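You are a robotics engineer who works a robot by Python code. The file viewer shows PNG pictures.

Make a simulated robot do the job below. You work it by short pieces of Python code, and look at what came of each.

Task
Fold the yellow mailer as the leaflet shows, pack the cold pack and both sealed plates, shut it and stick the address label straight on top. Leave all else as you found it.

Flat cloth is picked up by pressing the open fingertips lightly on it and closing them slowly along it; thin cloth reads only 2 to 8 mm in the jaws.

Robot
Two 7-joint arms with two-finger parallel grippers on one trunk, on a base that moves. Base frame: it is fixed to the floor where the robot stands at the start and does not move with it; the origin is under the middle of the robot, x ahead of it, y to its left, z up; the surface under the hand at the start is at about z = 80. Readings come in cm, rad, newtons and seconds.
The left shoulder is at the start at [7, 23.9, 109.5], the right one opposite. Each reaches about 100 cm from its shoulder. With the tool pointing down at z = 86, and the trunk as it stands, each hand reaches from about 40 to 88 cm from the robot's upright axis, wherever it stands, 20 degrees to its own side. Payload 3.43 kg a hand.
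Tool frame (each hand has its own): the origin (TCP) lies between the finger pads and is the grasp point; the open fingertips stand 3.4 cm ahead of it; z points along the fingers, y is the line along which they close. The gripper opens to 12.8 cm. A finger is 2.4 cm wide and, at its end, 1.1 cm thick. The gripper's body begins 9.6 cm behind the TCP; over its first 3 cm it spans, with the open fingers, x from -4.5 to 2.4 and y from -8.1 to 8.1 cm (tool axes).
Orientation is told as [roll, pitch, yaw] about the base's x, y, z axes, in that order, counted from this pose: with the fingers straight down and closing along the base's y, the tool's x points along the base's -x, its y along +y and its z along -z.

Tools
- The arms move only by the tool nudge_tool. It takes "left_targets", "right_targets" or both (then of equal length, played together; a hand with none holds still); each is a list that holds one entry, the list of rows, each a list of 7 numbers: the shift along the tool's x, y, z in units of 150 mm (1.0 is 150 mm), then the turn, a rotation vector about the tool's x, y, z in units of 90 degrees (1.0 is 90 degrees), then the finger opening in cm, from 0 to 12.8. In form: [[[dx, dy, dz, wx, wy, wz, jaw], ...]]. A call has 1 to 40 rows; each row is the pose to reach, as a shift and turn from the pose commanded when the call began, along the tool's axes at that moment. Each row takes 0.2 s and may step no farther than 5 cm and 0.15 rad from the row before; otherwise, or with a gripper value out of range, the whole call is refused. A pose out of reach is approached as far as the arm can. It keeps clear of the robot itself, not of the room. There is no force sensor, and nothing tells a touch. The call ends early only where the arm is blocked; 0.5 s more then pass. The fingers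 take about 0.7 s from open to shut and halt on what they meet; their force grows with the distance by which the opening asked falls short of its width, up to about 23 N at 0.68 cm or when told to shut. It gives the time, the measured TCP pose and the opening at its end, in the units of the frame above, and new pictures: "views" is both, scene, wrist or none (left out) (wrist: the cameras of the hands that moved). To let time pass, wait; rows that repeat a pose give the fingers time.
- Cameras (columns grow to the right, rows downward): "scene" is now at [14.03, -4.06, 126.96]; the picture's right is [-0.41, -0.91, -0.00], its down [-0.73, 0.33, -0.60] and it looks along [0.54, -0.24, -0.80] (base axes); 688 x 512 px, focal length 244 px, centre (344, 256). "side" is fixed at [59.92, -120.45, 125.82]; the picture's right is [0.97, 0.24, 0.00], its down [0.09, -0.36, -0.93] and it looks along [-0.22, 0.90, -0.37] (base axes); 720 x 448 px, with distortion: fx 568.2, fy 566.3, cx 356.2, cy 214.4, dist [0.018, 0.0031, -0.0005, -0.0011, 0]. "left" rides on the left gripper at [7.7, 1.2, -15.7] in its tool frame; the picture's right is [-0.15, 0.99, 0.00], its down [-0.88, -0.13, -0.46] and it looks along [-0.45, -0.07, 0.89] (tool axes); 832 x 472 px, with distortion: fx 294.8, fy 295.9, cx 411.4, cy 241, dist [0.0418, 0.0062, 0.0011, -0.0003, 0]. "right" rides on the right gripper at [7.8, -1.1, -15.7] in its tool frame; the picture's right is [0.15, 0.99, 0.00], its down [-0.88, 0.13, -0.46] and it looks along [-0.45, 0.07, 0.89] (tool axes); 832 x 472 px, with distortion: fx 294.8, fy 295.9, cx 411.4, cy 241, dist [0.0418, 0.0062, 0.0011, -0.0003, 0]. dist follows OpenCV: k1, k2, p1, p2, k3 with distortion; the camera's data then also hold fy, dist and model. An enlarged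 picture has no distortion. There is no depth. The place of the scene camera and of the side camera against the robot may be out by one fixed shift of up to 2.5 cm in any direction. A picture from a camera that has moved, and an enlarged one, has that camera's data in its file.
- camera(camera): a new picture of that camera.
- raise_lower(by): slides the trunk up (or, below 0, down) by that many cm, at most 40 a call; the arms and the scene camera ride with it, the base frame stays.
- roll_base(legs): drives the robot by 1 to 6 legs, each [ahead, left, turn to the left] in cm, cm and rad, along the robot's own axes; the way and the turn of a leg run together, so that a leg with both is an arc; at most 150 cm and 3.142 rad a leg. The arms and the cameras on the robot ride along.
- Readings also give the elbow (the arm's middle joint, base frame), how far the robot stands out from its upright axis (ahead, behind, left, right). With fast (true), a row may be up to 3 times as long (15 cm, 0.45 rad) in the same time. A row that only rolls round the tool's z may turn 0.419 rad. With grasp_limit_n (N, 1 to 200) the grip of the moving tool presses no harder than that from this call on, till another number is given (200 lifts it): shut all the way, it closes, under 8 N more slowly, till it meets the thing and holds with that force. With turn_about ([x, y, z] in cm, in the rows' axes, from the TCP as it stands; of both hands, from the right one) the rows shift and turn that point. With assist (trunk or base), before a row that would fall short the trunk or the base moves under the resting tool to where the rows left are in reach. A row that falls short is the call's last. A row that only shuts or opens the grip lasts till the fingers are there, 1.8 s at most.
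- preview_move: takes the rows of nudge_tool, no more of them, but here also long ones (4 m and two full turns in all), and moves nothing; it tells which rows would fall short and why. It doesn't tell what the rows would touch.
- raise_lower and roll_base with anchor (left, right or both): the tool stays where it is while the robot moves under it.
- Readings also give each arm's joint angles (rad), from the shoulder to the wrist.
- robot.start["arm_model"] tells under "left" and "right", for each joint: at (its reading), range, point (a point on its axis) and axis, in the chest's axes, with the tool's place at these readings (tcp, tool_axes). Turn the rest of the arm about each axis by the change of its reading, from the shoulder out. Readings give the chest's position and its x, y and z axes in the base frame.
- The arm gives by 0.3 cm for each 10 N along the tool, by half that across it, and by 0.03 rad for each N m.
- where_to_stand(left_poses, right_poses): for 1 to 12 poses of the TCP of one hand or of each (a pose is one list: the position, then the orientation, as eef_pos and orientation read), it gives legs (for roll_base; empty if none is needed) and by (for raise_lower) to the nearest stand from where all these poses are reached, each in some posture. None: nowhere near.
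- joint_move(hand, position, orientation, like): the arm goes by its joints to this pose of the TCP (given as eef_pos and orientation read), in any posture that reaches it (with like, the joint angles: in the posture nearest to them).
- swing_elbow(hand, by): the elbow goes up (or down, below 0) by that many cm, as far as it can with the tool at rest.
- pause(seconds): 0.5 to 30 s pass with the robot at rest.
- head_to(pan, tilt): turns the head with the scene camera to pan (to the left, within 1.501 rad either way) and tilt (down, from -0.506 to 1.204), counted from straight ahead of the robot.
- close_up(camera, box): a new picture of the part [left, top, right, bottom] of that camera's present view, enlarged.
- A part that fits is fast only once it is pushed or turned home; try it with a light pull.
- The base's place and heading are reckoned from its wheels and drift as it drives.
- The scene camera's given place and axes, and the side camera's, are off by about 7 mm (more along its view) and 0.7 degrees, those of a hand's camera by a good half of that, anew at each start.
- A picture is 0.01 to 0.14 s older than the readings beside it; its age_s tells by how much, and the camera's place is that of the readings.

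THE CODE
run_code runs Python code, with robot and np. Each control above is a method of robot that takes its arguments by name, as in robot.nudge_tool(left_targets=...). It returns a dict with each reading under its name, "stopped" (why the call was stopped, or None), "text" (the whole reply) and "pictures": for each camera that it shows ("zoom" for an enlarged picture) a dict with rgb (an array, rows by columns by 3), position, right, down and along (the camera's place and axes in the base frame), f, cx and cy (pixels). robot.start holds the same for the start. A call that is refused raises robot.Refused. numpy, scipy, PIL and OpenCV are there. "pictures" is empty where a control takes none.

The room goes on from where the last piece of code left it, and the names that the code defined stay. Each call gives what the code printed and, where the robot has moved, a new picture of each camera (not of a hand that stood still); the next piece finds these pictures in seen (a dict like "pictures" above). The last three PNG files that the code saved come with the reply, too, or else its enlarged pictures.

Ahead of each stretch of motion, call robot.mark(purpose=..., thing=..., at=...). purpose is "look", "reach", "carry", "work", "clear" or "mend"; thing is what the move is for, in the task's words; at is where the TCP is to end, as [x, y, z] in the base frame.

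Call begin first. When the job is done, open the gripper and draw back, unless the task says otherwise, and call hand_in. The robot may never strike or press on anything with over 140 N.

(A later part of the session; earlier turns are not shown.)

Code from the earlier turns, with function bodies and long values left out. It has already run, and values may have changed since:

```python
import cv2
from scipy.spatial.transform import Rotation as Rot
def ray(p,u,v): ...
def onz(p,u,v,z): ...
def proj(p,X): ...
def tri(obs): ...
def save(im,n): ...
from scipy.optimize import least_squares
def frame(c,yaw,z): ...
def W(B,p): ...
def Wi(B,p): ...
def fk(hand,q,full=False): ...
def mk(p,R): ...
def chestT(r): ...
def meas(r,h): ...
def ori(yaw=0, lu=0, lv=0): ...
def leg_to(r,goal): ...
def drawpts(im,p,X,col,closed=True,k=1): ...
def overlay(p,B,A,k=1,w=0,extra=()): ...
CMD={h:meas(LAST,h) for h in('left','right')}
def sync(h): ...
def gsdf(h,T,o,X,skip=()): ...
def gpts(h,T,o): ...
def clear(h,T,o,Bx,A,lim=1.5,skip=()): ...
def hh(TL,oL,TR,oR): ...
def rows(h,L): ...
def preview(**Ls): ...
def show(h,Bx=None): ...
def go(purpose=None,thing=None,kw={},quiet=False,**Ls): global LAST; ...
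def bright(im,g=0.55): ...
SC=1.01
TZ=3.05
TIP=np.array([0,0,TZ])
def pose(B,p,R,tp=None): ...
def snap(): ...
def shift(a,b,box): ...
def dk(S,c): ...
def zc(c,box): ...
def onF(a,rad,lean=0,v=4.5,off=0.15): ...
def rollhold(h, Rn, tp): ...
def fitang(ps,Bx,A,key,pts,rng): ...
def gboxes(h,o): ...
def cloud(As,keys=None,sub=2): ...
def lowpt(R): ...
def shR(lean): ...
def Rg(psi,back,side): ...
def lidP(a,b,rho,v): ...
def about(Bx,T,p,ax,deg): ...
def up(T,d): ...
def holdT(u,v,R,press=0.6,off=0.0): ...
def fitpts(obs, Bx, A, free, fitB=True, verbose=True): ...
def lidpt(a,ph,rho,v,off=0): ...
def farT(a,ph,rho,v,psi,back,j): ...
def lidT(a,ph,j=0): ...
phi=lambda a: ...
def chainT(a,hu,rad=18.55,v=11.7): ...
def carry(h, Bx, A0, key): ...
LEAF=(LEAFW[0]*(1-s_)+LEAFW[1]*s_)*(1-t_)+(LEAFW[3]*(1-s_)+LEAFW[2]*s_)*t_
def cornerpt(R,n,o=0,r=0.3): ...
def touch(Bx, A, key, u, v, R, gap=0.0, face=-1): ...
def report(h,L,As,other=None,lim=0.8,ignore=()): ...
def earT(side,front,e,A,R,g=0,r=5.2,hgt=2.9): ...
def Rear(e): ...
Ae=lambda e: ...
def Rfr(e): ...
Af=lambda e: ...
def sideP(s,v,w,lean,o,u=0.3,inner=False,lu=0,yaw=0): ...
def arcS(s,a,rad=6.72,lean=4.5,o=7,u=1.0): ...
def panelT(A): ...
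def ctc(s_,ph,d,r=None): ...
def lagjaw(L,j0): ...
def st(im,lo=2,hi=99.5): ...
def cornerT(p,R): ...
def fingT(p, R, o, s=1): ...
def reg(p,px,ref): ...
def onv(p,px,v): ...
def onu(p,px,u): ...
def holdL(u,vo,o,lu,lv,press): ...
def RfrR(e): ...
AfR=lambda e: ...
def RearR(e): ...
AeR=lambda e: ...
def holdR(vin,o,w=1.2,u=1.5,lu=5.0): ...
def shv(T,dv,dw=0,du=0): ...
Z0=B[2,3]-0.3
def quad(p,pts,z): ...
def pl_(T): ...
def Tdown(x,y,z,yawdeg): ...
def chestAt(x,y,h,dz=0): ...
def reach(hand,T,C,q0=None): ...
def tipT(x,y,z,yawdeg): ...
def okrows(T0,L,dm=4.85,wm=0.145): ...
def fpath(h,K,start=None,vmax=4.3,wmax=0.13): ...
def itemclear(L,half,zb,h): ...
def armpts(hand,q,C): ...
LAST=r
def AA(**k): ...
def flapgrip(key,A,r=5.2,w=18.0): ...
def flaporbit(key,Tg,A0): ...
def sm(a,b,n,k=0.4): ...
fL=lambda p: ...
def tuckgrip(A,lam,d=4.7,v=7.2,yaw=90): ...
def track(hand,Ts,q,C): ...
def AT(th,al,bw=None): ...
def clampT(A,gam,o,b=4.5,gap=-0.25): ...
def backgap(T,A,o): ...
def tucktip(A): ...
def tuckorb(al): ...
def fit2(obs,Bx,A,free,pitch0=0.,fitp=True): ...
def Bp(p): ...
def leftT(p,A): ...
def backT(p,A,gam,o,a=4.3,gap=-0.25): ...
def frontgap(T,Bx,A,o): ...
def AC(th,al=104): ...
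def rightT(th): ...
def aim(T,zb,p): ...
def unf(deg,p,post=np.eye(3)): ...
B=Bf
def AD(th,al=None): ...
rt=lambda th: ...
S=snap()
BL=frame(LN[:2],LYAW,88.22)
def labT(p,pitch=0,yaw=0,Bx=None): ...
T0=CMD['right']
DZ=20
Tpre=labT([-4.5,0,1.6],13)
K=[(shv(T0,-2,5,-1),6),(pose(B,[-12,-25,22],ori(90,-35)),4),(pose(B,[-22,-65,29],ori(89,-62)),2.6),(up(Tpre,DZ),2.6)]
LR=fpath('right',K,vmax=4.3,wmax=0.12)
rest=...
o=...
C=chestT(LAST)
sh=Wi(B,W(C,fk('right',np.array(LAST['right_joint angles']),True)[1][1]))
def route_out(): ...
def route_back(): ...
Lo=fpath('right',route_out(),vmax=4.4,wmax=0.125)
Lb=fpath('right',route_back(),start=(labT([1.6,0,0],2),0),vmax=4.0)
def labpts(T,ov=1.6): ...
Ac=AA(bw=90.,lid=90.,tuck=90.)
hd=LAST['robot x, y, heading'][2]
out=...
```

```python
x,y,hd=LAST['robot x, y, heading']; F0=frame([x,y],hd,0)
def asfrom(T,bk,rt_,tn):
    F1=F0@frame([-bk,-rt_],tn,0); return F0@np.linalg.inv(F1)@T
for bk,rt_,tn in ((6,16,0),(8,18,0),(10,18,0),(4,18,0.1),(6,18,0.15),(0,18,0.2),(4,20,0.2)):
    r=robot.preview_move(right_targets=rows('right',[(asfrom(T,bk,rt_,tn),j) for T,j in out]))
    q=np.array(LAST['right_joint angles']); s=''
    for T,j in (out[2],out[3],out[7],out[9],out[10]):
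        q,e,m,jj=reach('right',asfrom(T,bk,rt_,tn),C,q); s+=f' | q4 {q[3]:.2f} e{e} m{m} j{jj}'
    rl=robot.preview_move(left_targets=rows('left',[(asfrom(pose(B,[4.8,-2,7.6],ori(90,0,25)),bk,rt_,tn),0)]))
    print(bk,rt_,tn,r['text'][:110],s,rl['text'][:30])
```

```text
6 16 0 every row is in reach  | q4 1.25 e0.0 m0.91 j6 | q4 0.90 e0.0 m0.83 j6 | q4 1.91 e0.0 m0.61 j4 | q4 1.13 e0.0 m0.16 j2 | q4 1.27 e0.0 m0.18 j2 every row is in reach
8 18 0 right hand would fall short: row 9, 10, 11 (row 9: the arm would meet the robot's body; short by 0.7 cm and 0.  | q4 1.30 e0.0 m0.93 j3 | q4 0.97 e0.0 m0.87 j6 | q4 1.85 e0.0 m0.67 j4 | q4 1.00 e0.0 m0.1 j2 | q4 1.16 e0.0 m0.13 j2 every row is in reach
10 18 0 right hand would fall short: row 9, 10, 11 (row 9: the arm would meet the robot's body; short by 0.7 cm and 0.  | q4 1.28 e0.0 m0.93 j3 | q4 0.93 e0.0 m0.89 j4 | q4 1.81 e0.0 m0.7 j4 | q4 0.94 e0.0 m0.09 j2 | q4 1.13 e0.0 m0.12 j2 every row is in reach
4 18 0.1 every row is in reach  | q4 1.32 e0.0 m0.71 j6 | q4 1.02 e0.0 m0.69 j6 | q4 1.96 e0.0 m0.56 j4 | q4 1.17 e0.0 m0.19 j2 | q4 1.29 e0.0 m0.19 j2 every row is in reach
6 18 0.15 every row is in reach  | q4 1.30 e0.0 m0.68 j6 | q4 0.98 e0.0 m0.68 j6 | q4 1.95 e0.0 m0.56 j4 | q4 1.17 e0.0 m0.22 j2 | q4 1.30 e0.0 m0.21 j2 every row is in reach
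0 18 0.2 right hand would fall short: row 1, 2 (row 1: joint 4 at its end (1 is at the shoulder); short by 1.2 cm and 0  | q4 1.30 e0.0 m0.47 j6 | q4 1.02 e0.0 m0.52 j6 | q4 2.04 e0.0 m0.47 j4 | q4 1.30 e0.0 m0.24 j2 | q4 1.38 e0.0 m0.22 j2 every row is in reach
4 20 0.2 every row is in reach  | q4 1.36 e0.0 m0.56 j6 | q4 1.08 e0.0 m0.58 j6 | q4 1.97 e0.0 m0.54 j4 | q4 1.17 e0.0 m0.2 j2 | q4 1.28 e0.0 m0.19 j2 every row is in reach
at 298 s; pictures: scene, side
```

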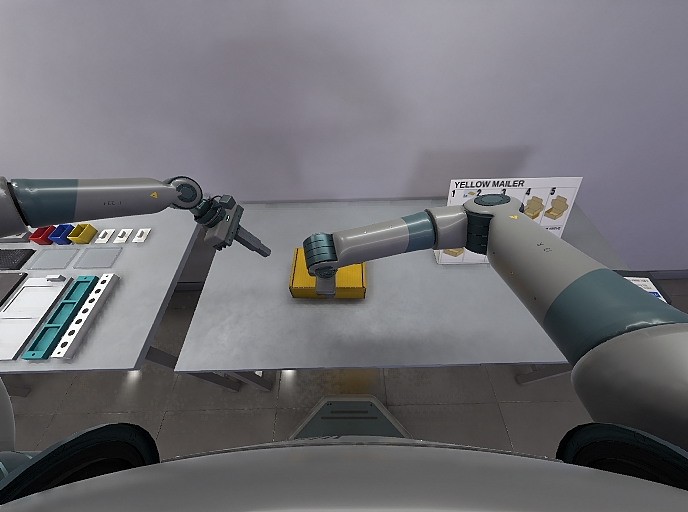

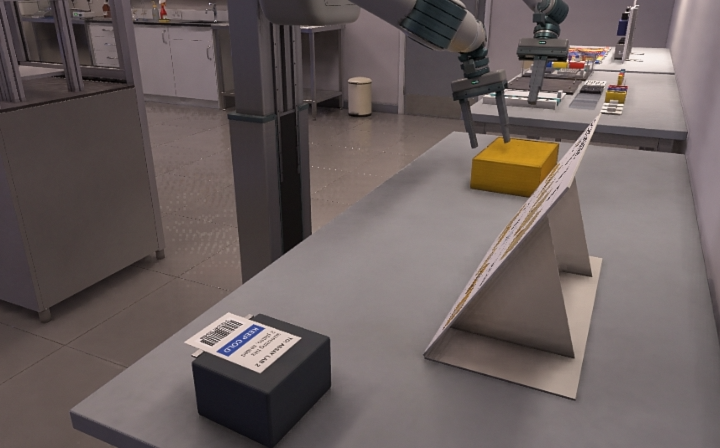

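```python
F1=F0@frame([-5,-17],0.12,0); goal=(F1[0,3],F1[1,3],hd+0.12)
leg=leg_to(LAST,goal); print(leg)
robot.mark(purpose='reach',thing='address label',at=[round(float(v),1) for v in labT([1.6,0,0],2)[:3,3]])
r=robot.roll_base(legs=[leg]); LAST=r; sync('left'); sync('right'); print(r['stopped'],r['robot x, y, heading'],goal,r['time']); show('left'); show('right')
S=snap(); Ac=AA(bw=90.,lid=90.,tuck=90.,dL=90.,dR=90.)
zs=zc('scene',[230,200,400,320]); save(bright(overlay(zs,B,Ac)),'a.png'); save(bright(overlay(dk(S,'left'),B,Ac)),'b.png'); save(bright(overlay(dk(S,'right'),B,Ac)),'c.png')
```

```text
[-6.013998559506109, -16.679595102320764, 0.12]
None [-1.81, 15.63, -0.125] (np.float64(-1.6823058448182353), np.float64(15.58687758872617), -0.119) 300.7
left tip(box) [-9.47  7.09 16.15] meas-cmd [0. 0. 0.] rot [-0. -0.  0.] jaw 0.0 q [ 1.54  0.96 -2.    1.74 -1.17  0.8  -1.07]
right tip(box) [-12.56 -12.4    8.36] meas-cmd [0. 0. 0.] rot [ 0.  0. -0.] jaw 7.3 q [ 1.18  0.15 -1.76  1.82  0.85 -1.5   0.21]
at 301 s; pictures: scene, right, left, side, a.png, b.png, c.png
```

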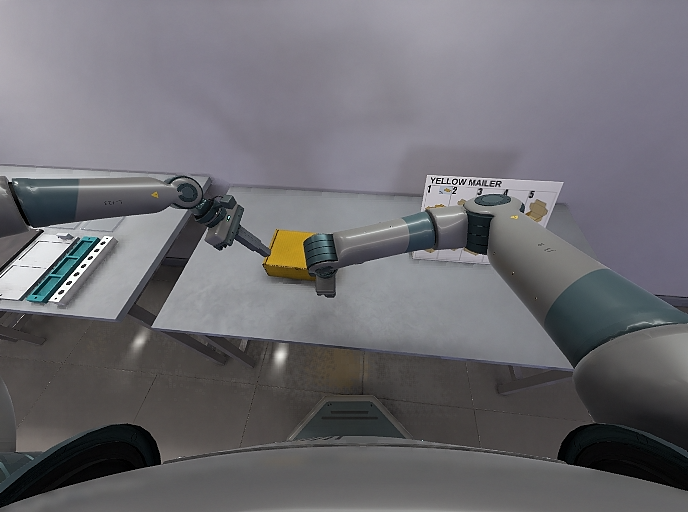

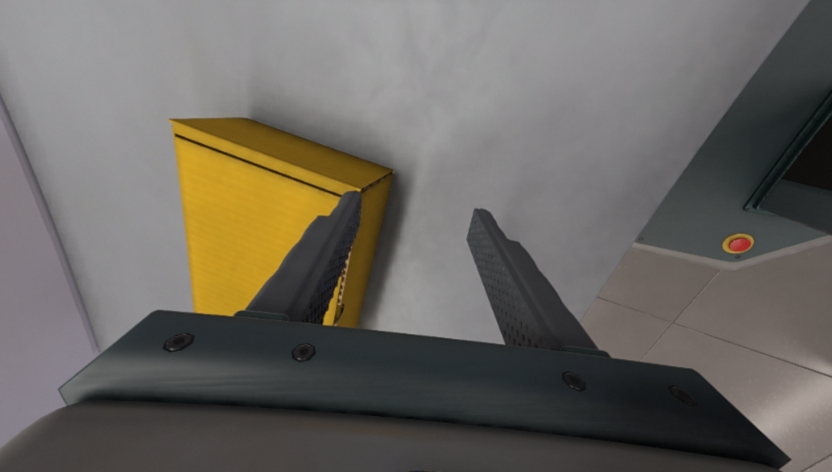

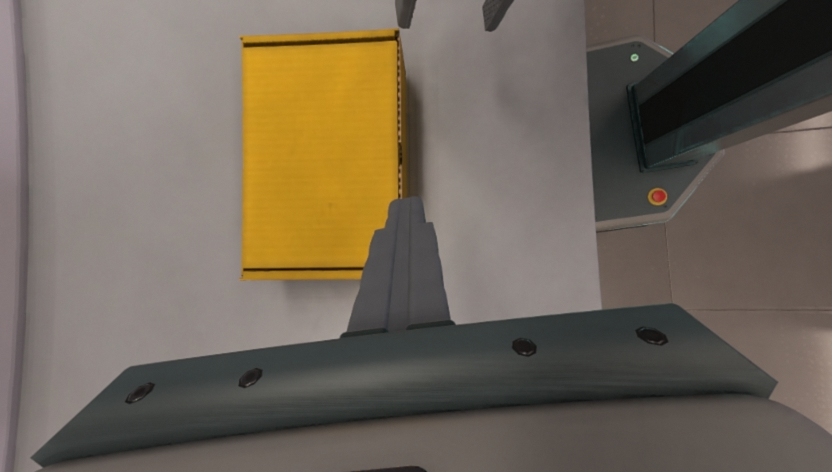

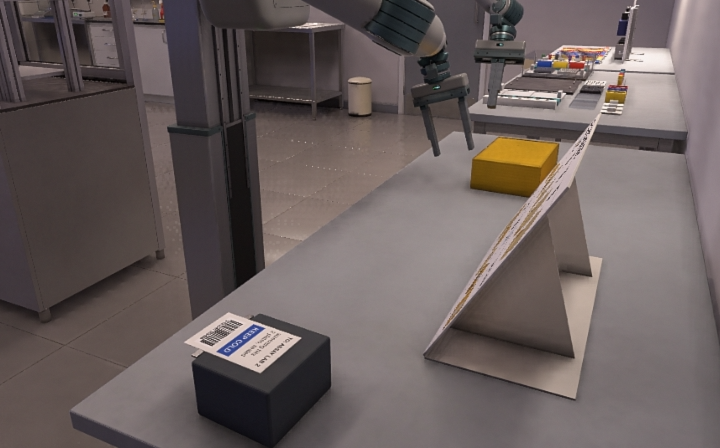

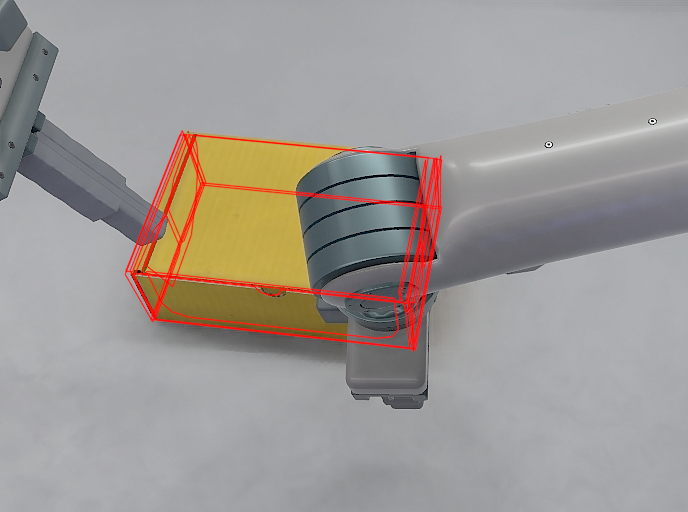

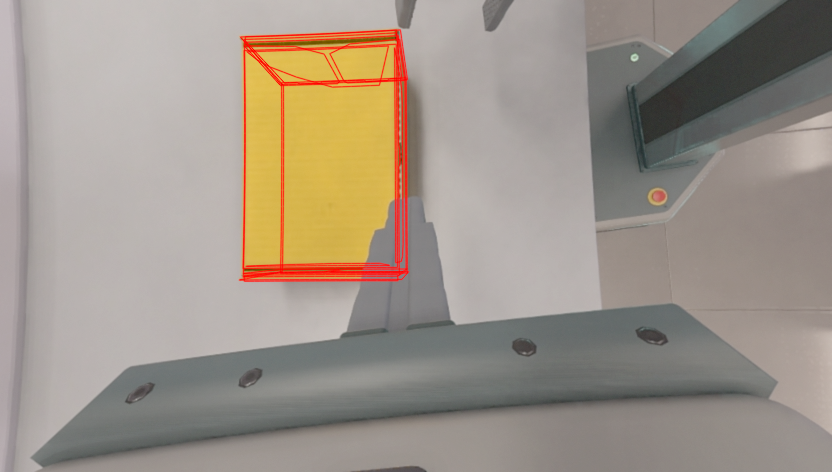

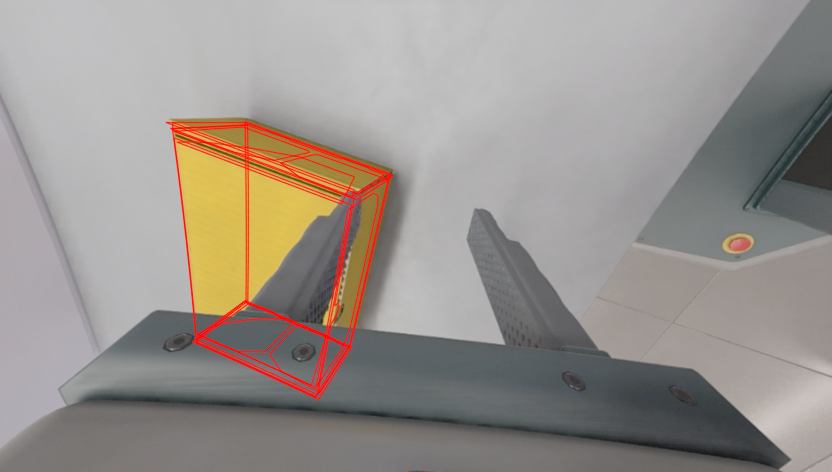

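```python
Tpre=labT([-4.0,0,1.3],12)
K=[(pose(B,[-13,-28,10.5],ori(94,-30)),5.5),(pose(B,[-16,-70,11],ori(89.5,-64)),2.8),(Tpre,2.6)]
LR=fpath('right',K,vmax=4.4,wmax=0.12); print(len(LR),min(gsdf('right',T,j,LEAF)[0] for T,j in LR),min(gpts('right',T,j)[:,2].min()-Z0 for T,j in LR),[clear('right',T,j,B,Ac,2) for T,j in LR[:3]])
r=preview(right=LR)
if 'every row' in r['text']:
    go('reach','address label',right=LR)
    S=snap(); zd=zc('side',[90,270,340,400]); cr=dk(S,'right')
    LP=W(BL,[[0,-3.79,0],[11.39,-3.79,0],[11.39,3.79,0],[0,3.79,0]])
    def ov2(p,Ps,g=0.7):
        im=np.ascontiguousarray(bright(p['rgb'],g)).copy()
        for P in Ps: drawpts(im,p,P,(255,0,0),True,1)
        return im
    FT=lambda h: [W(meas(LAST,h),[[1.2,s*LAST[h+'_opening']/2,TZ],[-1.2,s*LAST[h+'_opening']/2,TZ],[-1.2,s*(LAST[h+'_opening']/2+1.13),TZ],[1.2,s*(LAST[h+'_opening']/2+1.13),TZ]]) for s in(1,-1)]
    save(ov2(zd,[LP]+FT('right')),'a.png'); save(ov2(cr,[LP]+FT('right')),'b.png')
```

```text
24 21.2 5.127409103917955 [{}, {}, {}]
every row is in reach
t 306.8 rows 24 chest z 137.58
right tip(box) [-18.15 -98.23   8.46] meas-cmd [-0.06  0.   -0.39] rot [0.23 0.13 0.01] jaw 2.66 q [ 0.49  1.4  -2.13  1.27 -1.33 -1.39  1.74]
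at 307 s; pictures: scene, right, side, a.png, b.png
```

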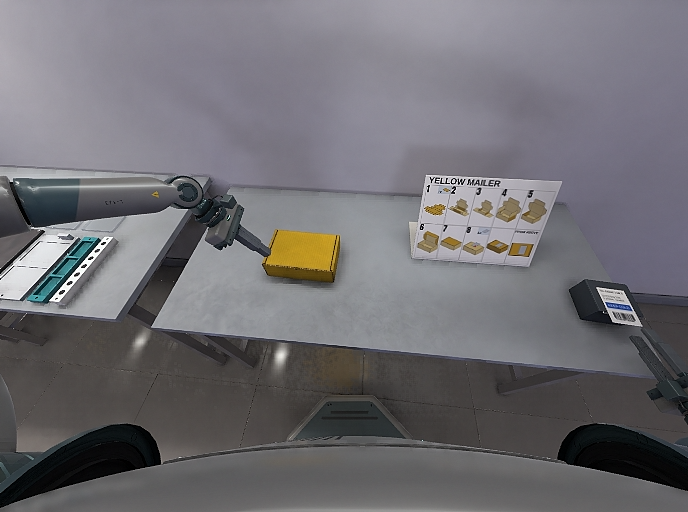

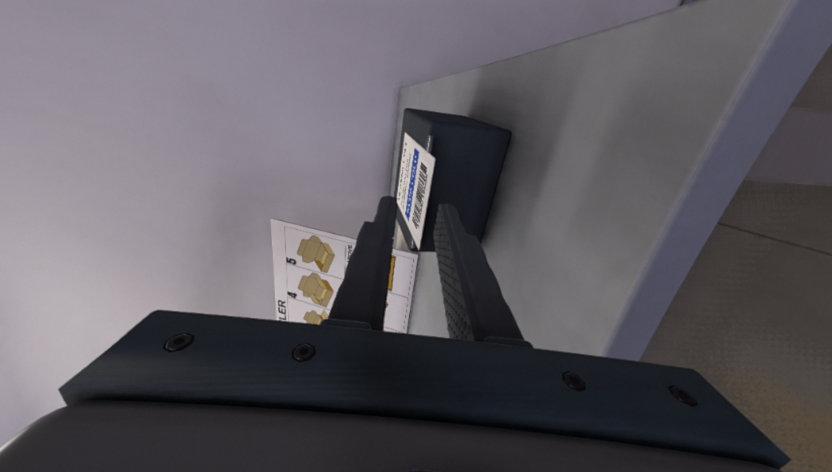

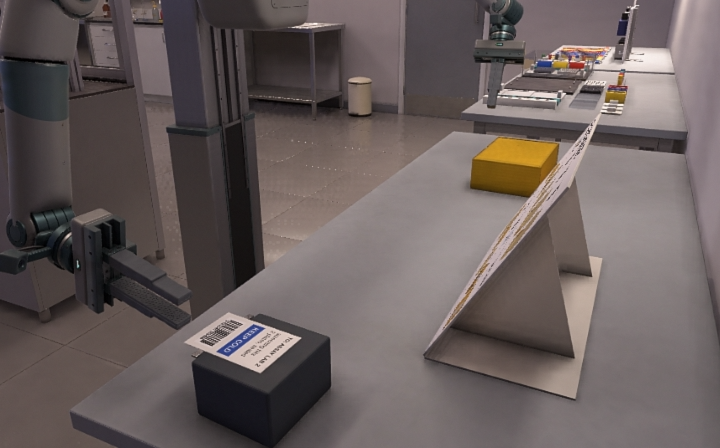

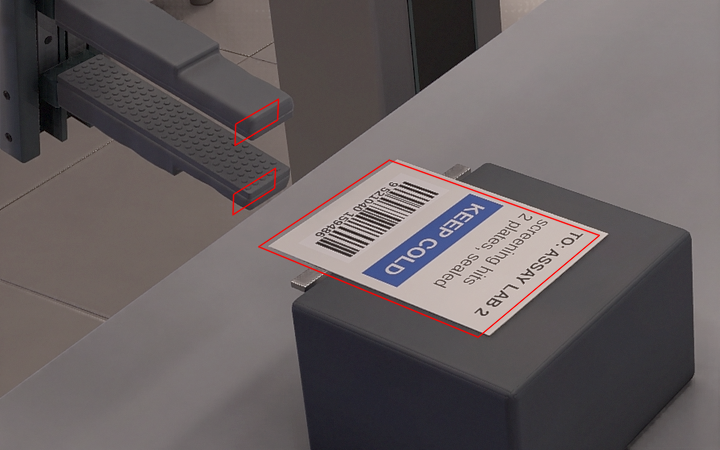

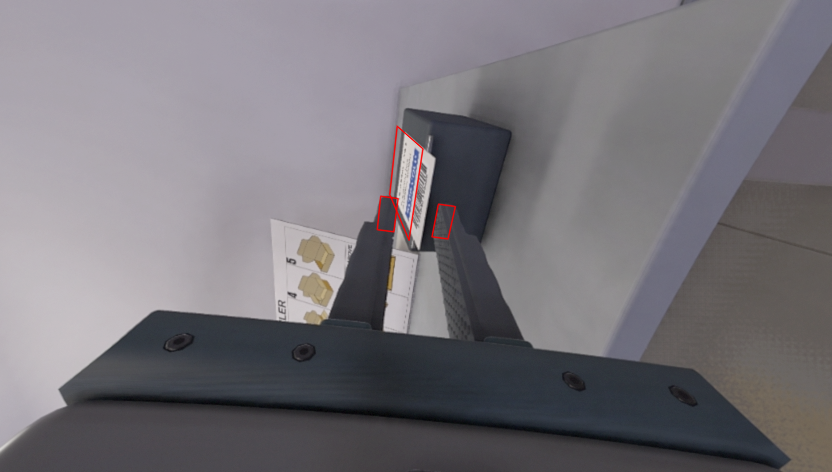

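```python
zr=zc('right',[365,115,475,265]); zs=zc('scene',[580,275,688,375])
save(bright(zr['rgb'],0.7),'a.png'); save(bright(zd['rgb'],0.6),'b.png'); save(ov2(zs,[LP]+FT('right'),0.6),'c.png')
```

```text
at 307 s; pictures: a.png, b.png, c.png
```

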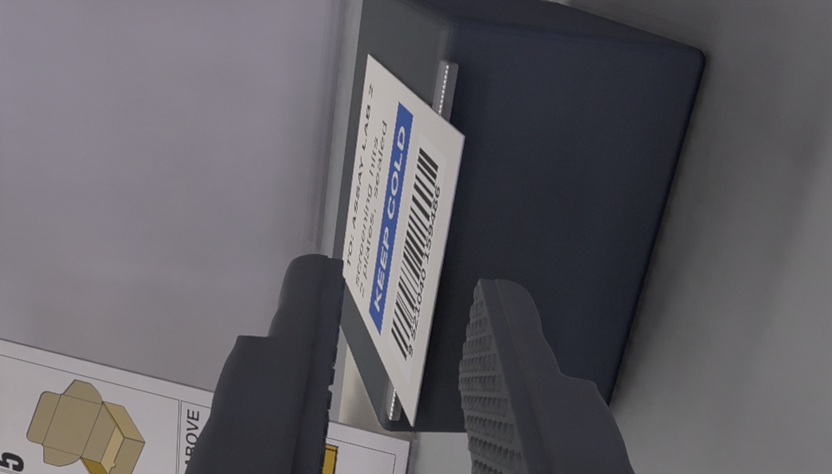

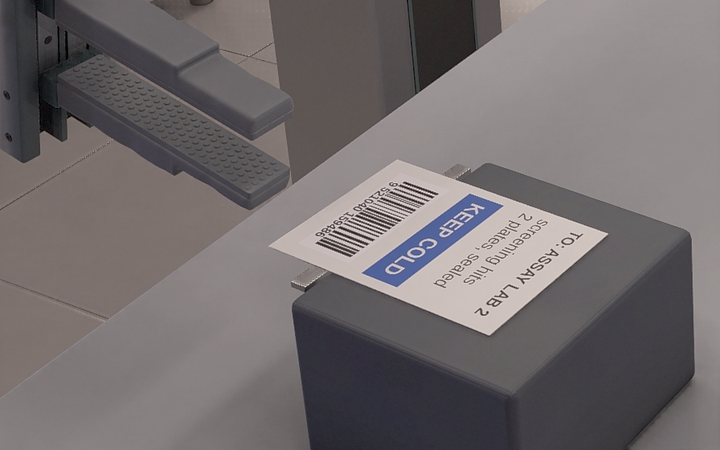

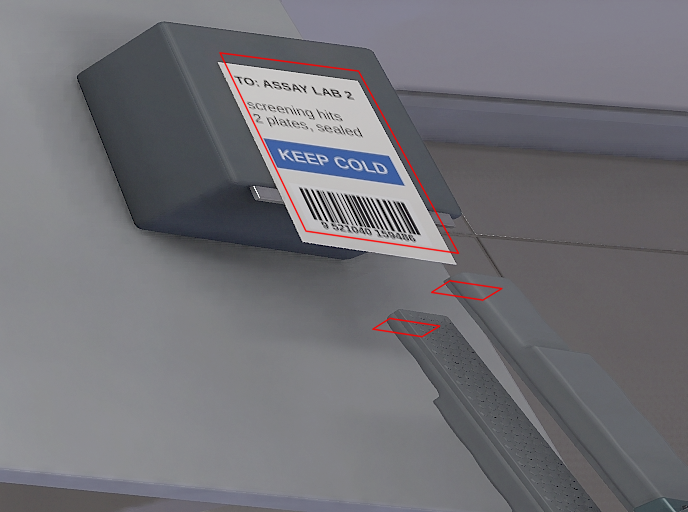

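```python
Tm=meas(LAST,'right'); om=LAST['right_opening']
ref=W(Tm,[0,om/2,TZ+0.05])
def recentre(p,X,uv):
    o,d=ray(p,*uv); t=(X-o)@d; q=dict(p); q['position']=np.array(p['position'])+(X-(o+t*d)); print('cam shift',(X-(o+t*d)).round(2)); return q
zd_=recentre(zd,ref,(270,181)); zs_=recentre(zs,ref,(423.5,312.5))
LL_,LW=11.39,7.58
cor={'nr':(0,-LW/2),'nl':(0,LW/2),'fl':(LL_,LW/2),'fr':(LL_,-LW/2)}
ob=[(zr,'fr',(369,55),1),(zr,'nr',(465,136),1),(zr,'nl',(414,427),1),(zd_,'nr',(268,247),.7),(zd_,'nl',(397,159),.7),(zd_,'fl',(608,233),.7),(zd_,'fr',(489,336),.7),(zs_,'fl',(218,61),.5),(zs_,'fr',(357,80),.5),(zs_,'nr',(456,263),.5),(zs_,'nl',(302,241),.5)]
def fitlab(ob,B0,prior=0.02):
    def stt(x): return B0@mk(x[:3],Rot.from_rotvec(x[3:]).as_matrix())
    def g(x):
        o=[]
        for p,k,uv,w in ob:
            X=W(stt(x),[*cor[k],0]); o+=list((proj(p,X)[0]-uv)*np.linalg.norm(X-p['position'])/p['f']/0.1*w)
        return np.r_[o,x[3:5]/prior]
    s=least_squares(g,np.zeros(6)); print('d',s.x[:3].round(2),np.degrees(s.x[3:]).round(2),'res',(np.linalg.norm(s.fun[:-2].reshape(-1,2),axis=1)*0.1).round(2)); return stt(s.x)
BL2=fitlab(ob,BL); _=fitlab(ob[:3],BL,0.005)
print('tip in label frame',Wi(BL2,W(Tm,TIP)))
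print('peel bar front',Wi(BL2,tri([(zr,458,64),(zd_,291,283)])[0]),tri([(zr,458,64),(zd_,291,283)])[1])
print('dispenser foot',tri([(zr,706,55),(zs_,360,258)]))
```

```text
cam shift [-0.54 -0.29  0.09]
cam shift [-0.27  0.34 -0.45]
d [-0.92  0.46 -0.71] [ 0.39 -0.27  0.03] res [0.13 0.09 0.13 0.06 0.12 0.17 0.12 0.05 0.1  0.1  0.02]
d [-1.06  0.42 -0.77] [0.   0.01 0.13] res [0. 0. 0.]
tip in label frame [-3.13 -0.45  1.64]
peel bar front [ 2.3  -4.94 -0.27] [0.13 0.13]
dispenser foot (array([ 27.66, -73.66,  80.46]), array([0.29, 0.29]))
at 307 s; pictures: none, as the robot has not moved
```

```python
BL=frame(BL2[:2,3],np.arctan2(BL2[1,0],BL2[0,0]),BL2[2,3]-0.02); sync('right')
LR=fpath('right',[(labT([-1.0,0,0.15],4.5),2.6),(labT([1.5,0,0],3),2.6)],vmax=1.5,wmax=0.07); print(len(LR))
go('reach','address label',right=LR)
print('tip in label frame',Wi(BL,W(meas(LAST,'right'),TIP)))
LP=W(BL,[[0,-3.79,0],[11.39,-3.79,0],[11.39,3.79,0],[0,3.79,0]])
zr=zc('right',[345,90,495,310]); zd=zc('side',[90,270,340,400])
save(ov2(zr,[LP]),'a.png'); save(bright(zd['rgb'],0.6),'b.png')
```

```text
5
t 308.3 rows 5 chest z 137.58
right tip(box) [-13.47 -97.97   7.01] meas-cmd [ 0.03 -0.02  0.19] rot [-0.11  0.03  0.09] jaw 2.66 q [ 0.43  1.23 -2.08  1.03 -1.24 -1.49  1.8 ]
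tip in label frame [ 1.53 -0.02  0.19]
at 308 s; pictures: scene, right, side, a.png, b.png
```

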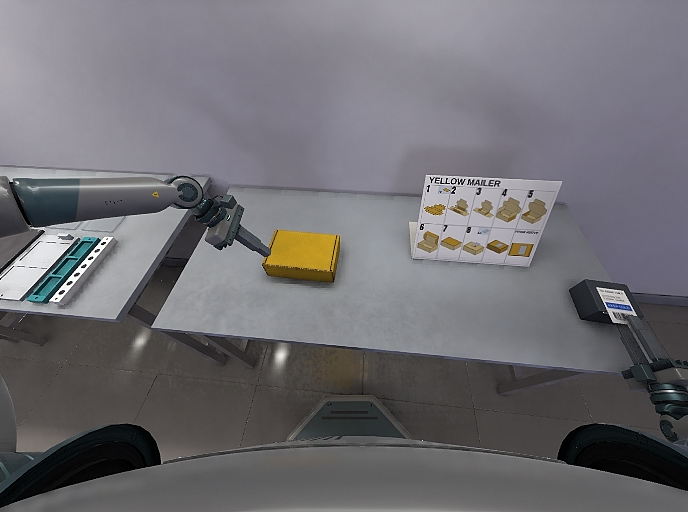

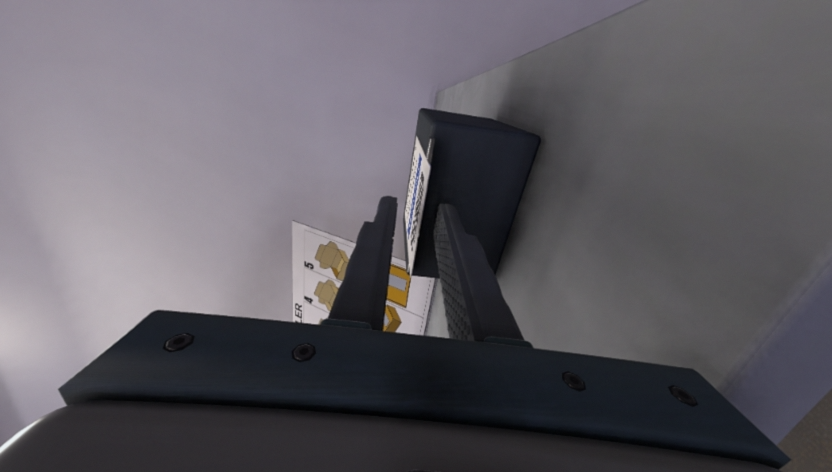

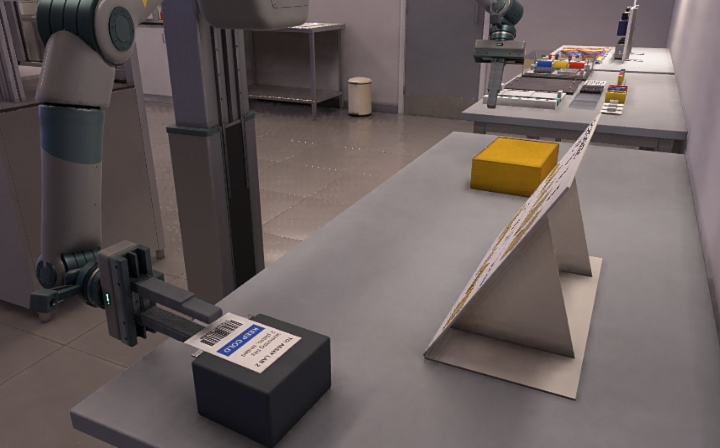

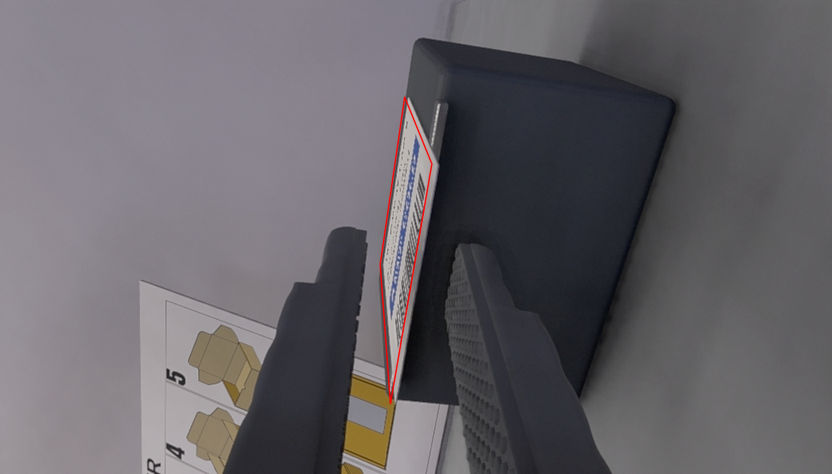

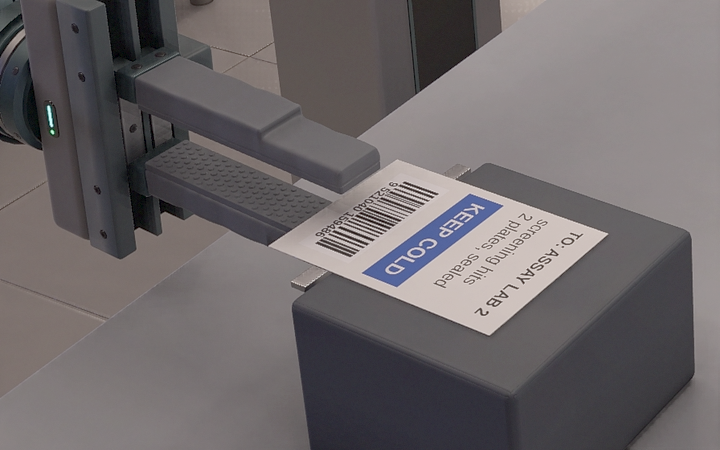

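```python
Tg=labT([1.55,0,-0.12],2.5)
LR=[(Tg,2.6),(Tg,0),(Tg,0),(Tg,0)]+fpath('right',[(labT([1.3,0,1.3],6),0)],start=(Tg,0),vmax=0.5)
go('carry','address label',right=LR)
print('tip in label frame',Wi(BL,W(meas(LAST,'right'),TIP)))
zr=zc('right',[345,90,495,310]); zd=zc('side',[90,270,340,400])
save(ov2(zr,[LP]),'a.png'); save(bright(zd['rgb'],0.6),'b.png')
```

```text
t 310.6 rows 8 chest z 137.58
right tip(box) [-13.52 -98.04   8.33] meas-cmd [ 0.18 -0.1   0.21] rot [-0.11  0.01 -0.13] jaw 0.0 q [ 0.48  1.3  -2.08  1.14 -1.29 -1.42  1.76]
tip in label frame [ 1.49 -0.1   1.51]
at 311 s; pictures: scene, right, side, a.png, b.png
```

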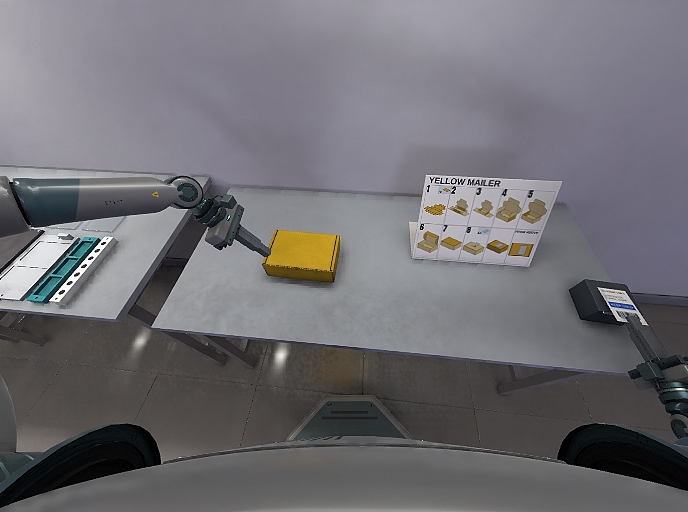

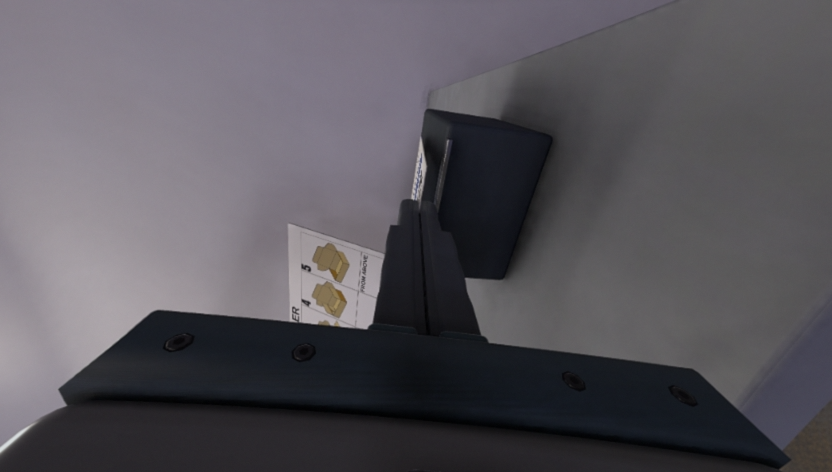

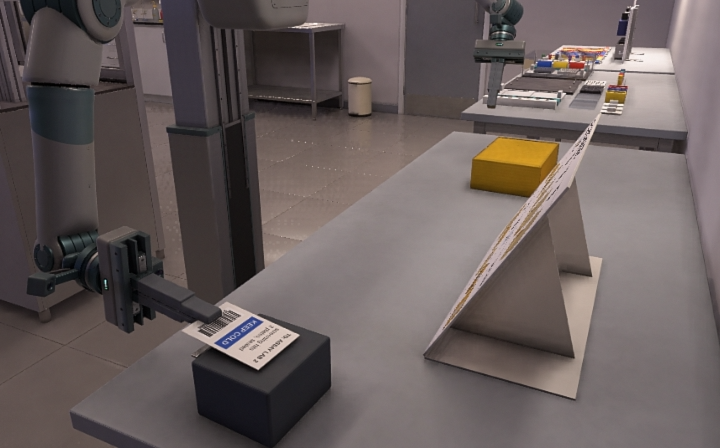

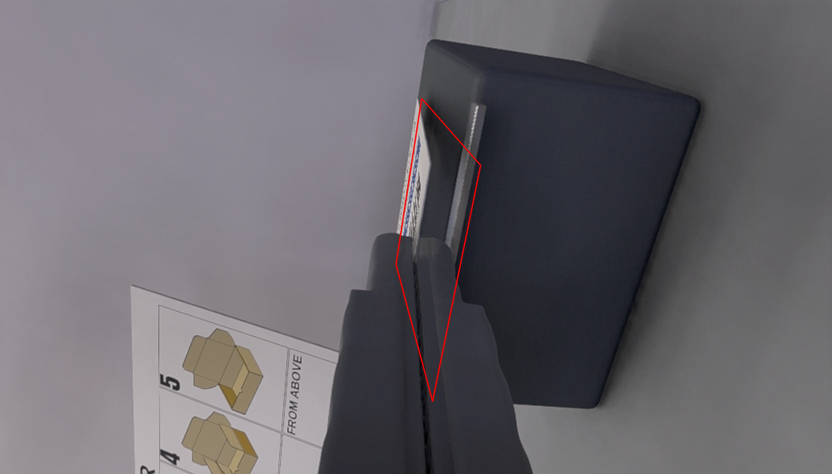

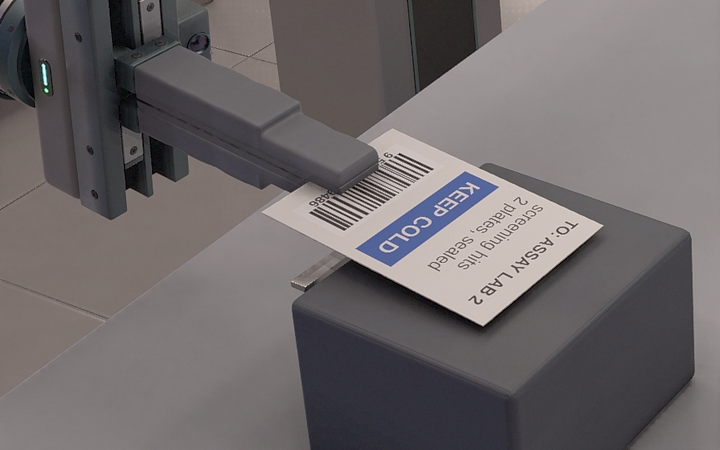

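```python
zlf=zc('scene',[455,222,545,270]); zs=zc('scene',[250,215,355,295]); zl=zc('left',[225,20,425,295])
save(zlf['rgb'],'a.png'); save(bright(zs['rgb'],0.7),'b.png'); save(bright(zl['rgb'],0.8),'c.png')
```

```text
at 311 s; pictures: a.png, b.png, c.png
```

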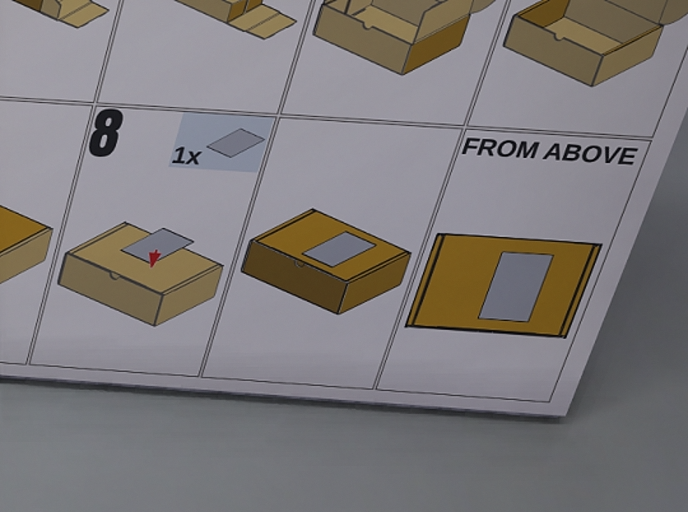

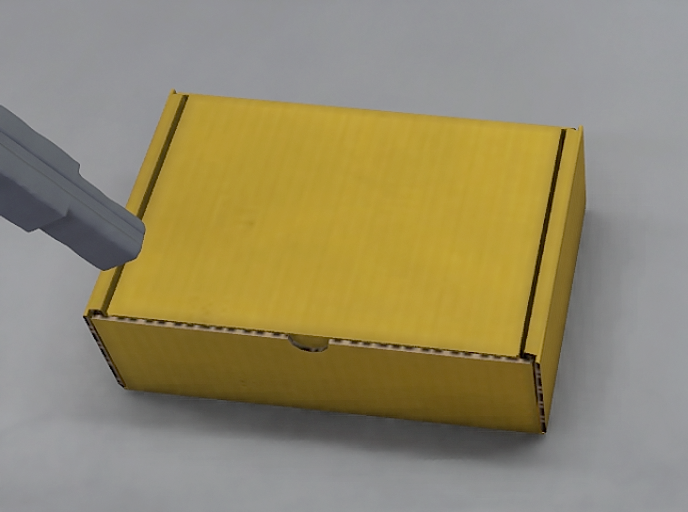

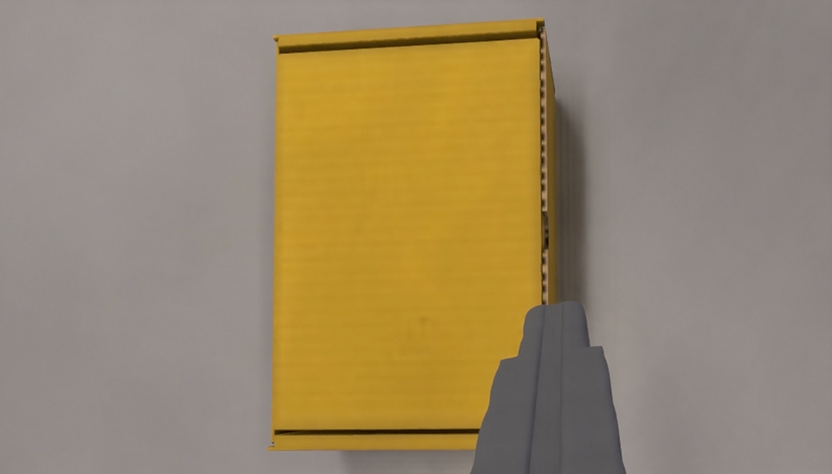

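```python
H=cv2.getPerspectiveTransform(np.float32([(437,234),(601,243),(570,338),(406,326)]),np.float32([(8.03,12.12),(8.03,-12.12),(-8.03,-12.12),(-8.03,12.12)]))
lp=cv2.perspectiveTransform(np.float32([[(501,252),(553,255),(530,322),(478,319)]]),H)[0]; print(lp,lp.mean(0))
cl_=zl
obs=[(zs,'sL',(-7.95,19.4,-0.3),(83,316)),(zs,'sR',(-7.95,-19.4,-0.3),(541,363)),(zs,'sL',(-7.95,11.85,-0.3),(122,388)),(zs,'sR',(-7.95,-11.85,-0.3),(545,434)),(zs,'sL',(7.95,19.4,-0.3),(174,91)),(zs,'sR',(7.95,-19.4,-0.3),(581,127)),
(zl,'sR',(7.95,-19.4,-0.3),(273,37)),(zl,'sR',(-7.95,-19.4,-0.3),(544,19)),(zl,'sL',(7.95,19.4,-0.3),(267,449))]
Bf,Bt,An,_=fit2(obs,B,Ac,[],0.,False); Bprev=B.copy(); B=Bf; print(np.degrees(np.arctan2(B[1,0],B[0,0])))
VL=float(lp.mean(0)[1]); OV=1.55; UT=-5.7+OV
sync('right'); Th=labT([UT,VL,10.8],8,0,B)
K=[(labT([0.5,1.5,4.0],8),0),(pose(B,[-13.5,-85,12.8],ori(88,-82)),0),(pose(B,[-9,-35,12.5],ori(90,-82)),0),(labT([UT-0.5,VL-7,11.8],8,0,B),0),(Th,0)]
LR=fpath('right',K,vmax=4.0,wmax=0.1)
print(len(LR),min(np.linalg.norm(LEAF[:,None]-labpts(T)[None],axis=2).min() for T,j in LR),min(hh(CMD['left'],0,T,0)[0] for T,j in LR[-6:]))
r=preview(right=LR)
if 'every row' in r['text']:
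    go('carry','address label',right=LR)
    S=snap(); zs=zc('scene',[250,215,355,295]); zl=zc('left',[225,20,425,295]); zd=zc('side',[440,100,570,200])
    save(bright(zs['rgb'],0.7),'a.png'); save(bright(zl['rgb'],0.8),'b.png'); save(bright(zd['rgb'],0.7),'c.png')
```

```text
[[ 5.57  1.78]
 [ 5.57 -5.87]
 [-5.86 -5.74]
 [-5.98  1.88]] [-0.18 -1.99]
shift [ 0.17 -0.33  0.37 -0.  ] {} res cm [0.39 0.06 0.18 0.16 0.61 0.13 0.83 0.75 0.13]
-14.297487076705714
30 10.139932724054328 6.64
every row is in reach
t 317.8 rows 30 chest z 137.54
right tip(box) [-4.4  -1.9  10.89] meas-cmd [-0.25  0.09  0.09] rot [-0.11  0.01  0.27] jaw 0.0 q [ 0.61 -0.14 -1.61  1.28 -0.8  -1.61  0.16]
at 318 s; pictures: scene, right, side, a.png, b.png, c.png
```

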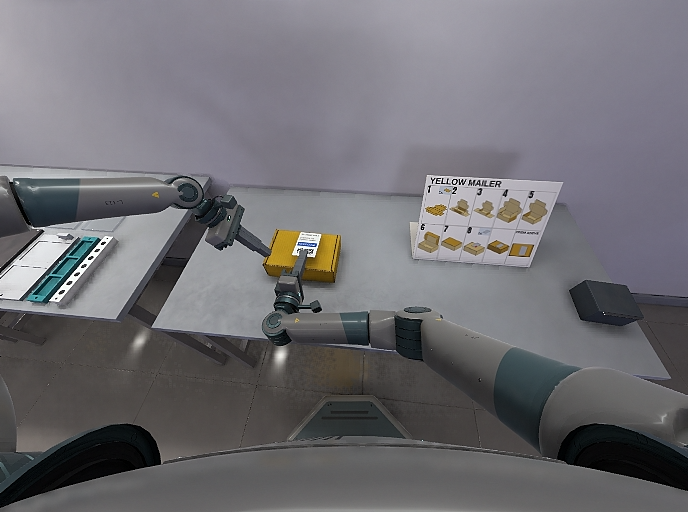

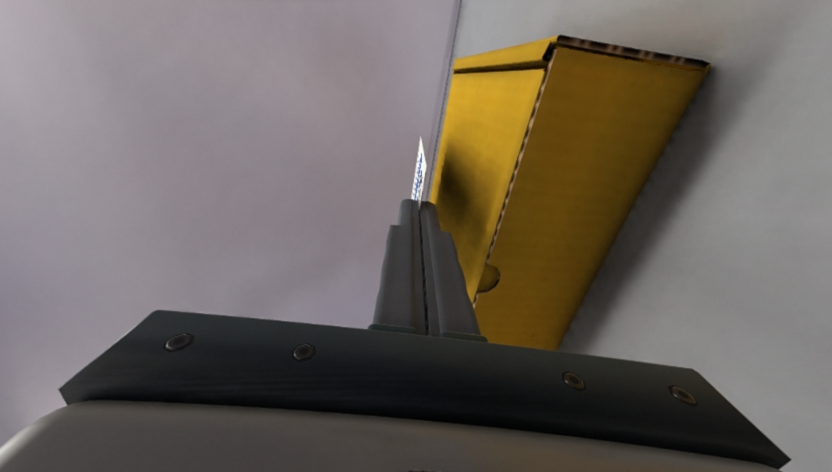

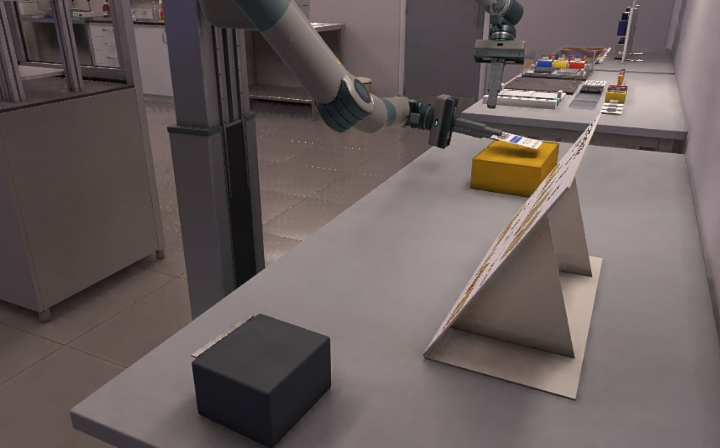

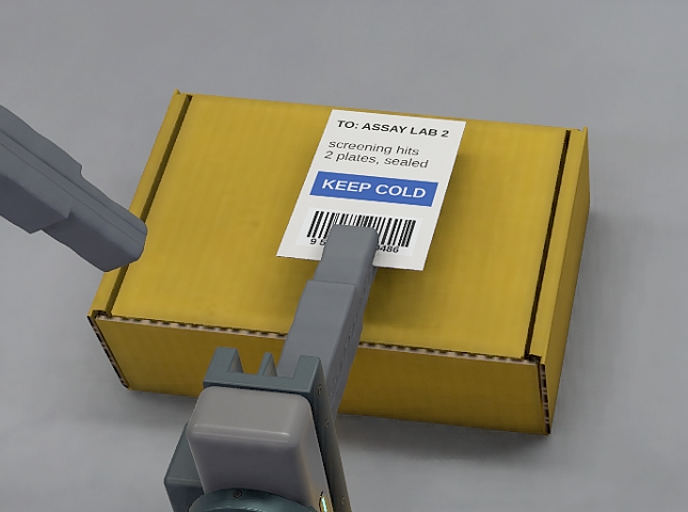

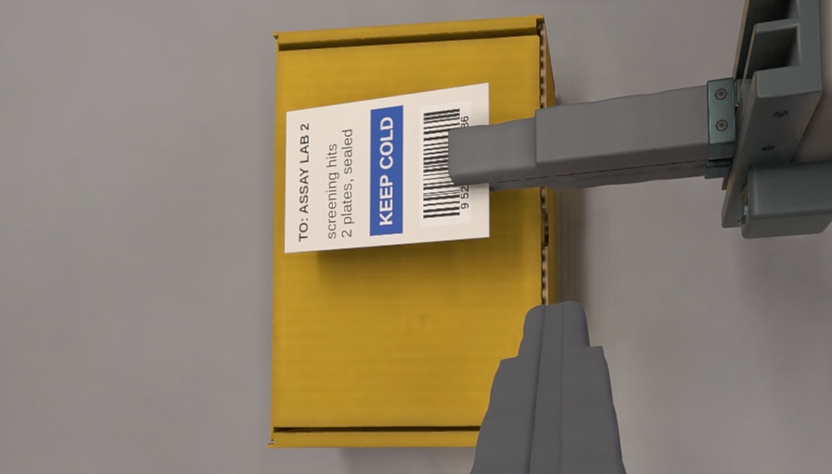

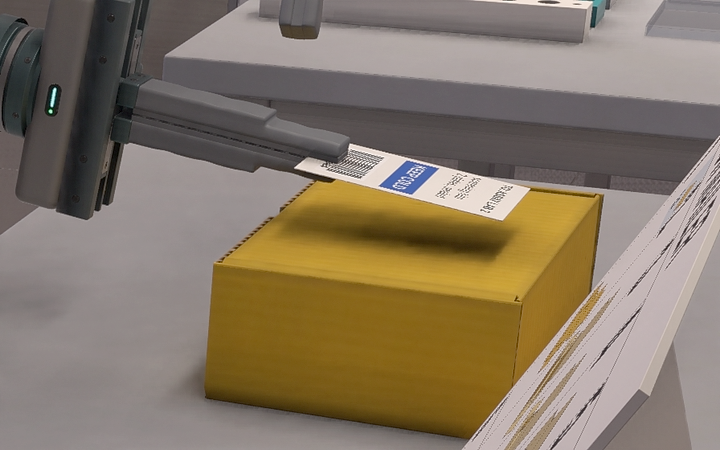

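```python
zr=zc('right',[400,20,720,300])
def campert(p,x):
    q=dict(p); R=Rot.from_rotvec(x[3:]).as_matrix(); q['position']=np.array(p['position'])+x[:3]
    for k in('right','down','along'): q[k]=R@np.array(p[k])
    return q
def relfit(views,L0,sig=(3,3,3,0.02,0.02,0.2)):
    PT=panelT(Ac)
    def g(x):
        Lb=L0@mk(x[:3],Rot.from_rotvec(x[3:6]).as_matrix()); o=[]
        for i,(p,bo,lo) in enumerate(views):
            q=campert(p,x[6+6*i:12+6*i])
            for k,c,uv in bo:
                X=W(B@PT[k],[c[0]*SC,c[1]*SC,c[2]]); o+=list((proj(q,X)[0]-uv)*np.linalg.norm(X-q['position'])/q['f']/0.08)
            for k,uv in lo:
                X=W(Lb,[*cor[k],0]); o+=list((proj(q,X)[0]-uv)*np.linalg.norm(X-q['position'])/q['f']/0.05)
        n=len(o); g.n=n
        return np.r_[o,x[:6]/sig,(x[6:].reshape(-1,6)/[0.7,0.7,0.7,0.01,0.01,0.01]).ravel()]
    s=least_squares(g,np.zeros(6+6*len(views)),loss='soft_l1'); Lb=L0@mk(s.x[:3],Rot.from_rotvec(s.x[3:6]).as_matrix()); Rl=np.linalg.inv(B)@Lb
    print('corners',{k:W(Rl,[*c,0]).round(2).tolist() for k,c in cor.items()}); print('centre',W(Rl,[LL_/2,0,0]),'yaw,pitch,roll',Rot.from_matrix(Rl[:3,:3]).as_euler('ZYX',degrees=True).round(2),'max res',np.abs(s.fun[:g.n]).max().round(1))
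    return Lb
sLt,sRt,sLb,sRb,sLk,sRk=(-7.95,19.4,-0.3),(-7.95,-19.4,-0.3),(-7.95,11.85,-0.3),(-7.95,-11.85,-0.3),(7.95,19.4,-0.3),(7.95,-19.4,-0.3)
vs=(zs,[('sL',sLt,(87,317)),('sR',sRt,(545,364)),('sL',sLb,(126,389)),('sR',sRb,(549,435)),('sL',sLk,(178,91)),('sR',sRk,(586,128))],[('fl',(331,110)),('fr',(465,121)),('nr',(423,271)),('nl',(277,256))])
vl=(zl,[('sR',sRk,(273,35)),('sR',sRt,(544,17)),('sL',sLk,(267,446))],[('fr',(287,112)),('fl',(285,253)),('nl',(490,237)),('nr',(488,83))])
vd=(zd,[('sR',sRt,(213,264)),('sR',sRb,(205,397)),('sR',sRk,(522,301)),('sL',sLk,(602,195))],[('fr',(501,220)),('fl',(531,188)),('nr',(294,168))])
Tm=meas(LAST,'right'); Rl_=np.stack([Tm[:3,2],-Tm[:3,0],-Tm[:3,1]],1); L0=mk(W(Tm,[0,0,TZ-OV]),Rl_); print(np.linalg.det(Rl_),Wi(B,L0[:3,3]),Rot.from_matrix(B[:3,:3].T@Rl_).as_euler('ZYX',degrees=True))
Lb=relfit([vs,vl,vd],L0); _=relfit([vs,vl],L0); _=relfit([vs,vd],L0)
save(bright(overlay(zr,B,Ac),0.7),'a.png')
```

```text
1.0 [-5.93 -1.9  11.11] [ 0.26  8.01 -0.12]
corners {'nr': [-5.77, -5.92, 11.59], 'nl': [-5.78, 1.66, 11.57], 'fl': [5.51, 1.68, 10.04], 'fr': [5.52, -5.9, 10.06]}
centre [-0.13 -2.12 10.82] yaw,pitch,roll [ 0.07  7.73 -0.13] max res 5.1
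corners {'nr': [-5.93, -5.91, 11.83], 'nl': [-5.97, 1.67, 11.82], 'fl': [5.32, 1.72, 10.29], 'fr': [5.35, -5.86, 10.3]}
centre [-0.31 -2.09 11.06] yaw,pitch,roll [ 0.25  7.72 -0.09] max res 3.7
corners {'nr': [-5.75, -5.85, 11.53], 'nl': [-5.74, 1.73, 11.54], 'fl': [5.54, 1.73, 10.01], 'fr': [5.54, -5.85, 9.99]}
centre [-0.1  -2.06 10.77] yaw,pitch,roll [-0.02  7.73  0.1 ] max res 4.7
at 318 s; pictures: a.png
```

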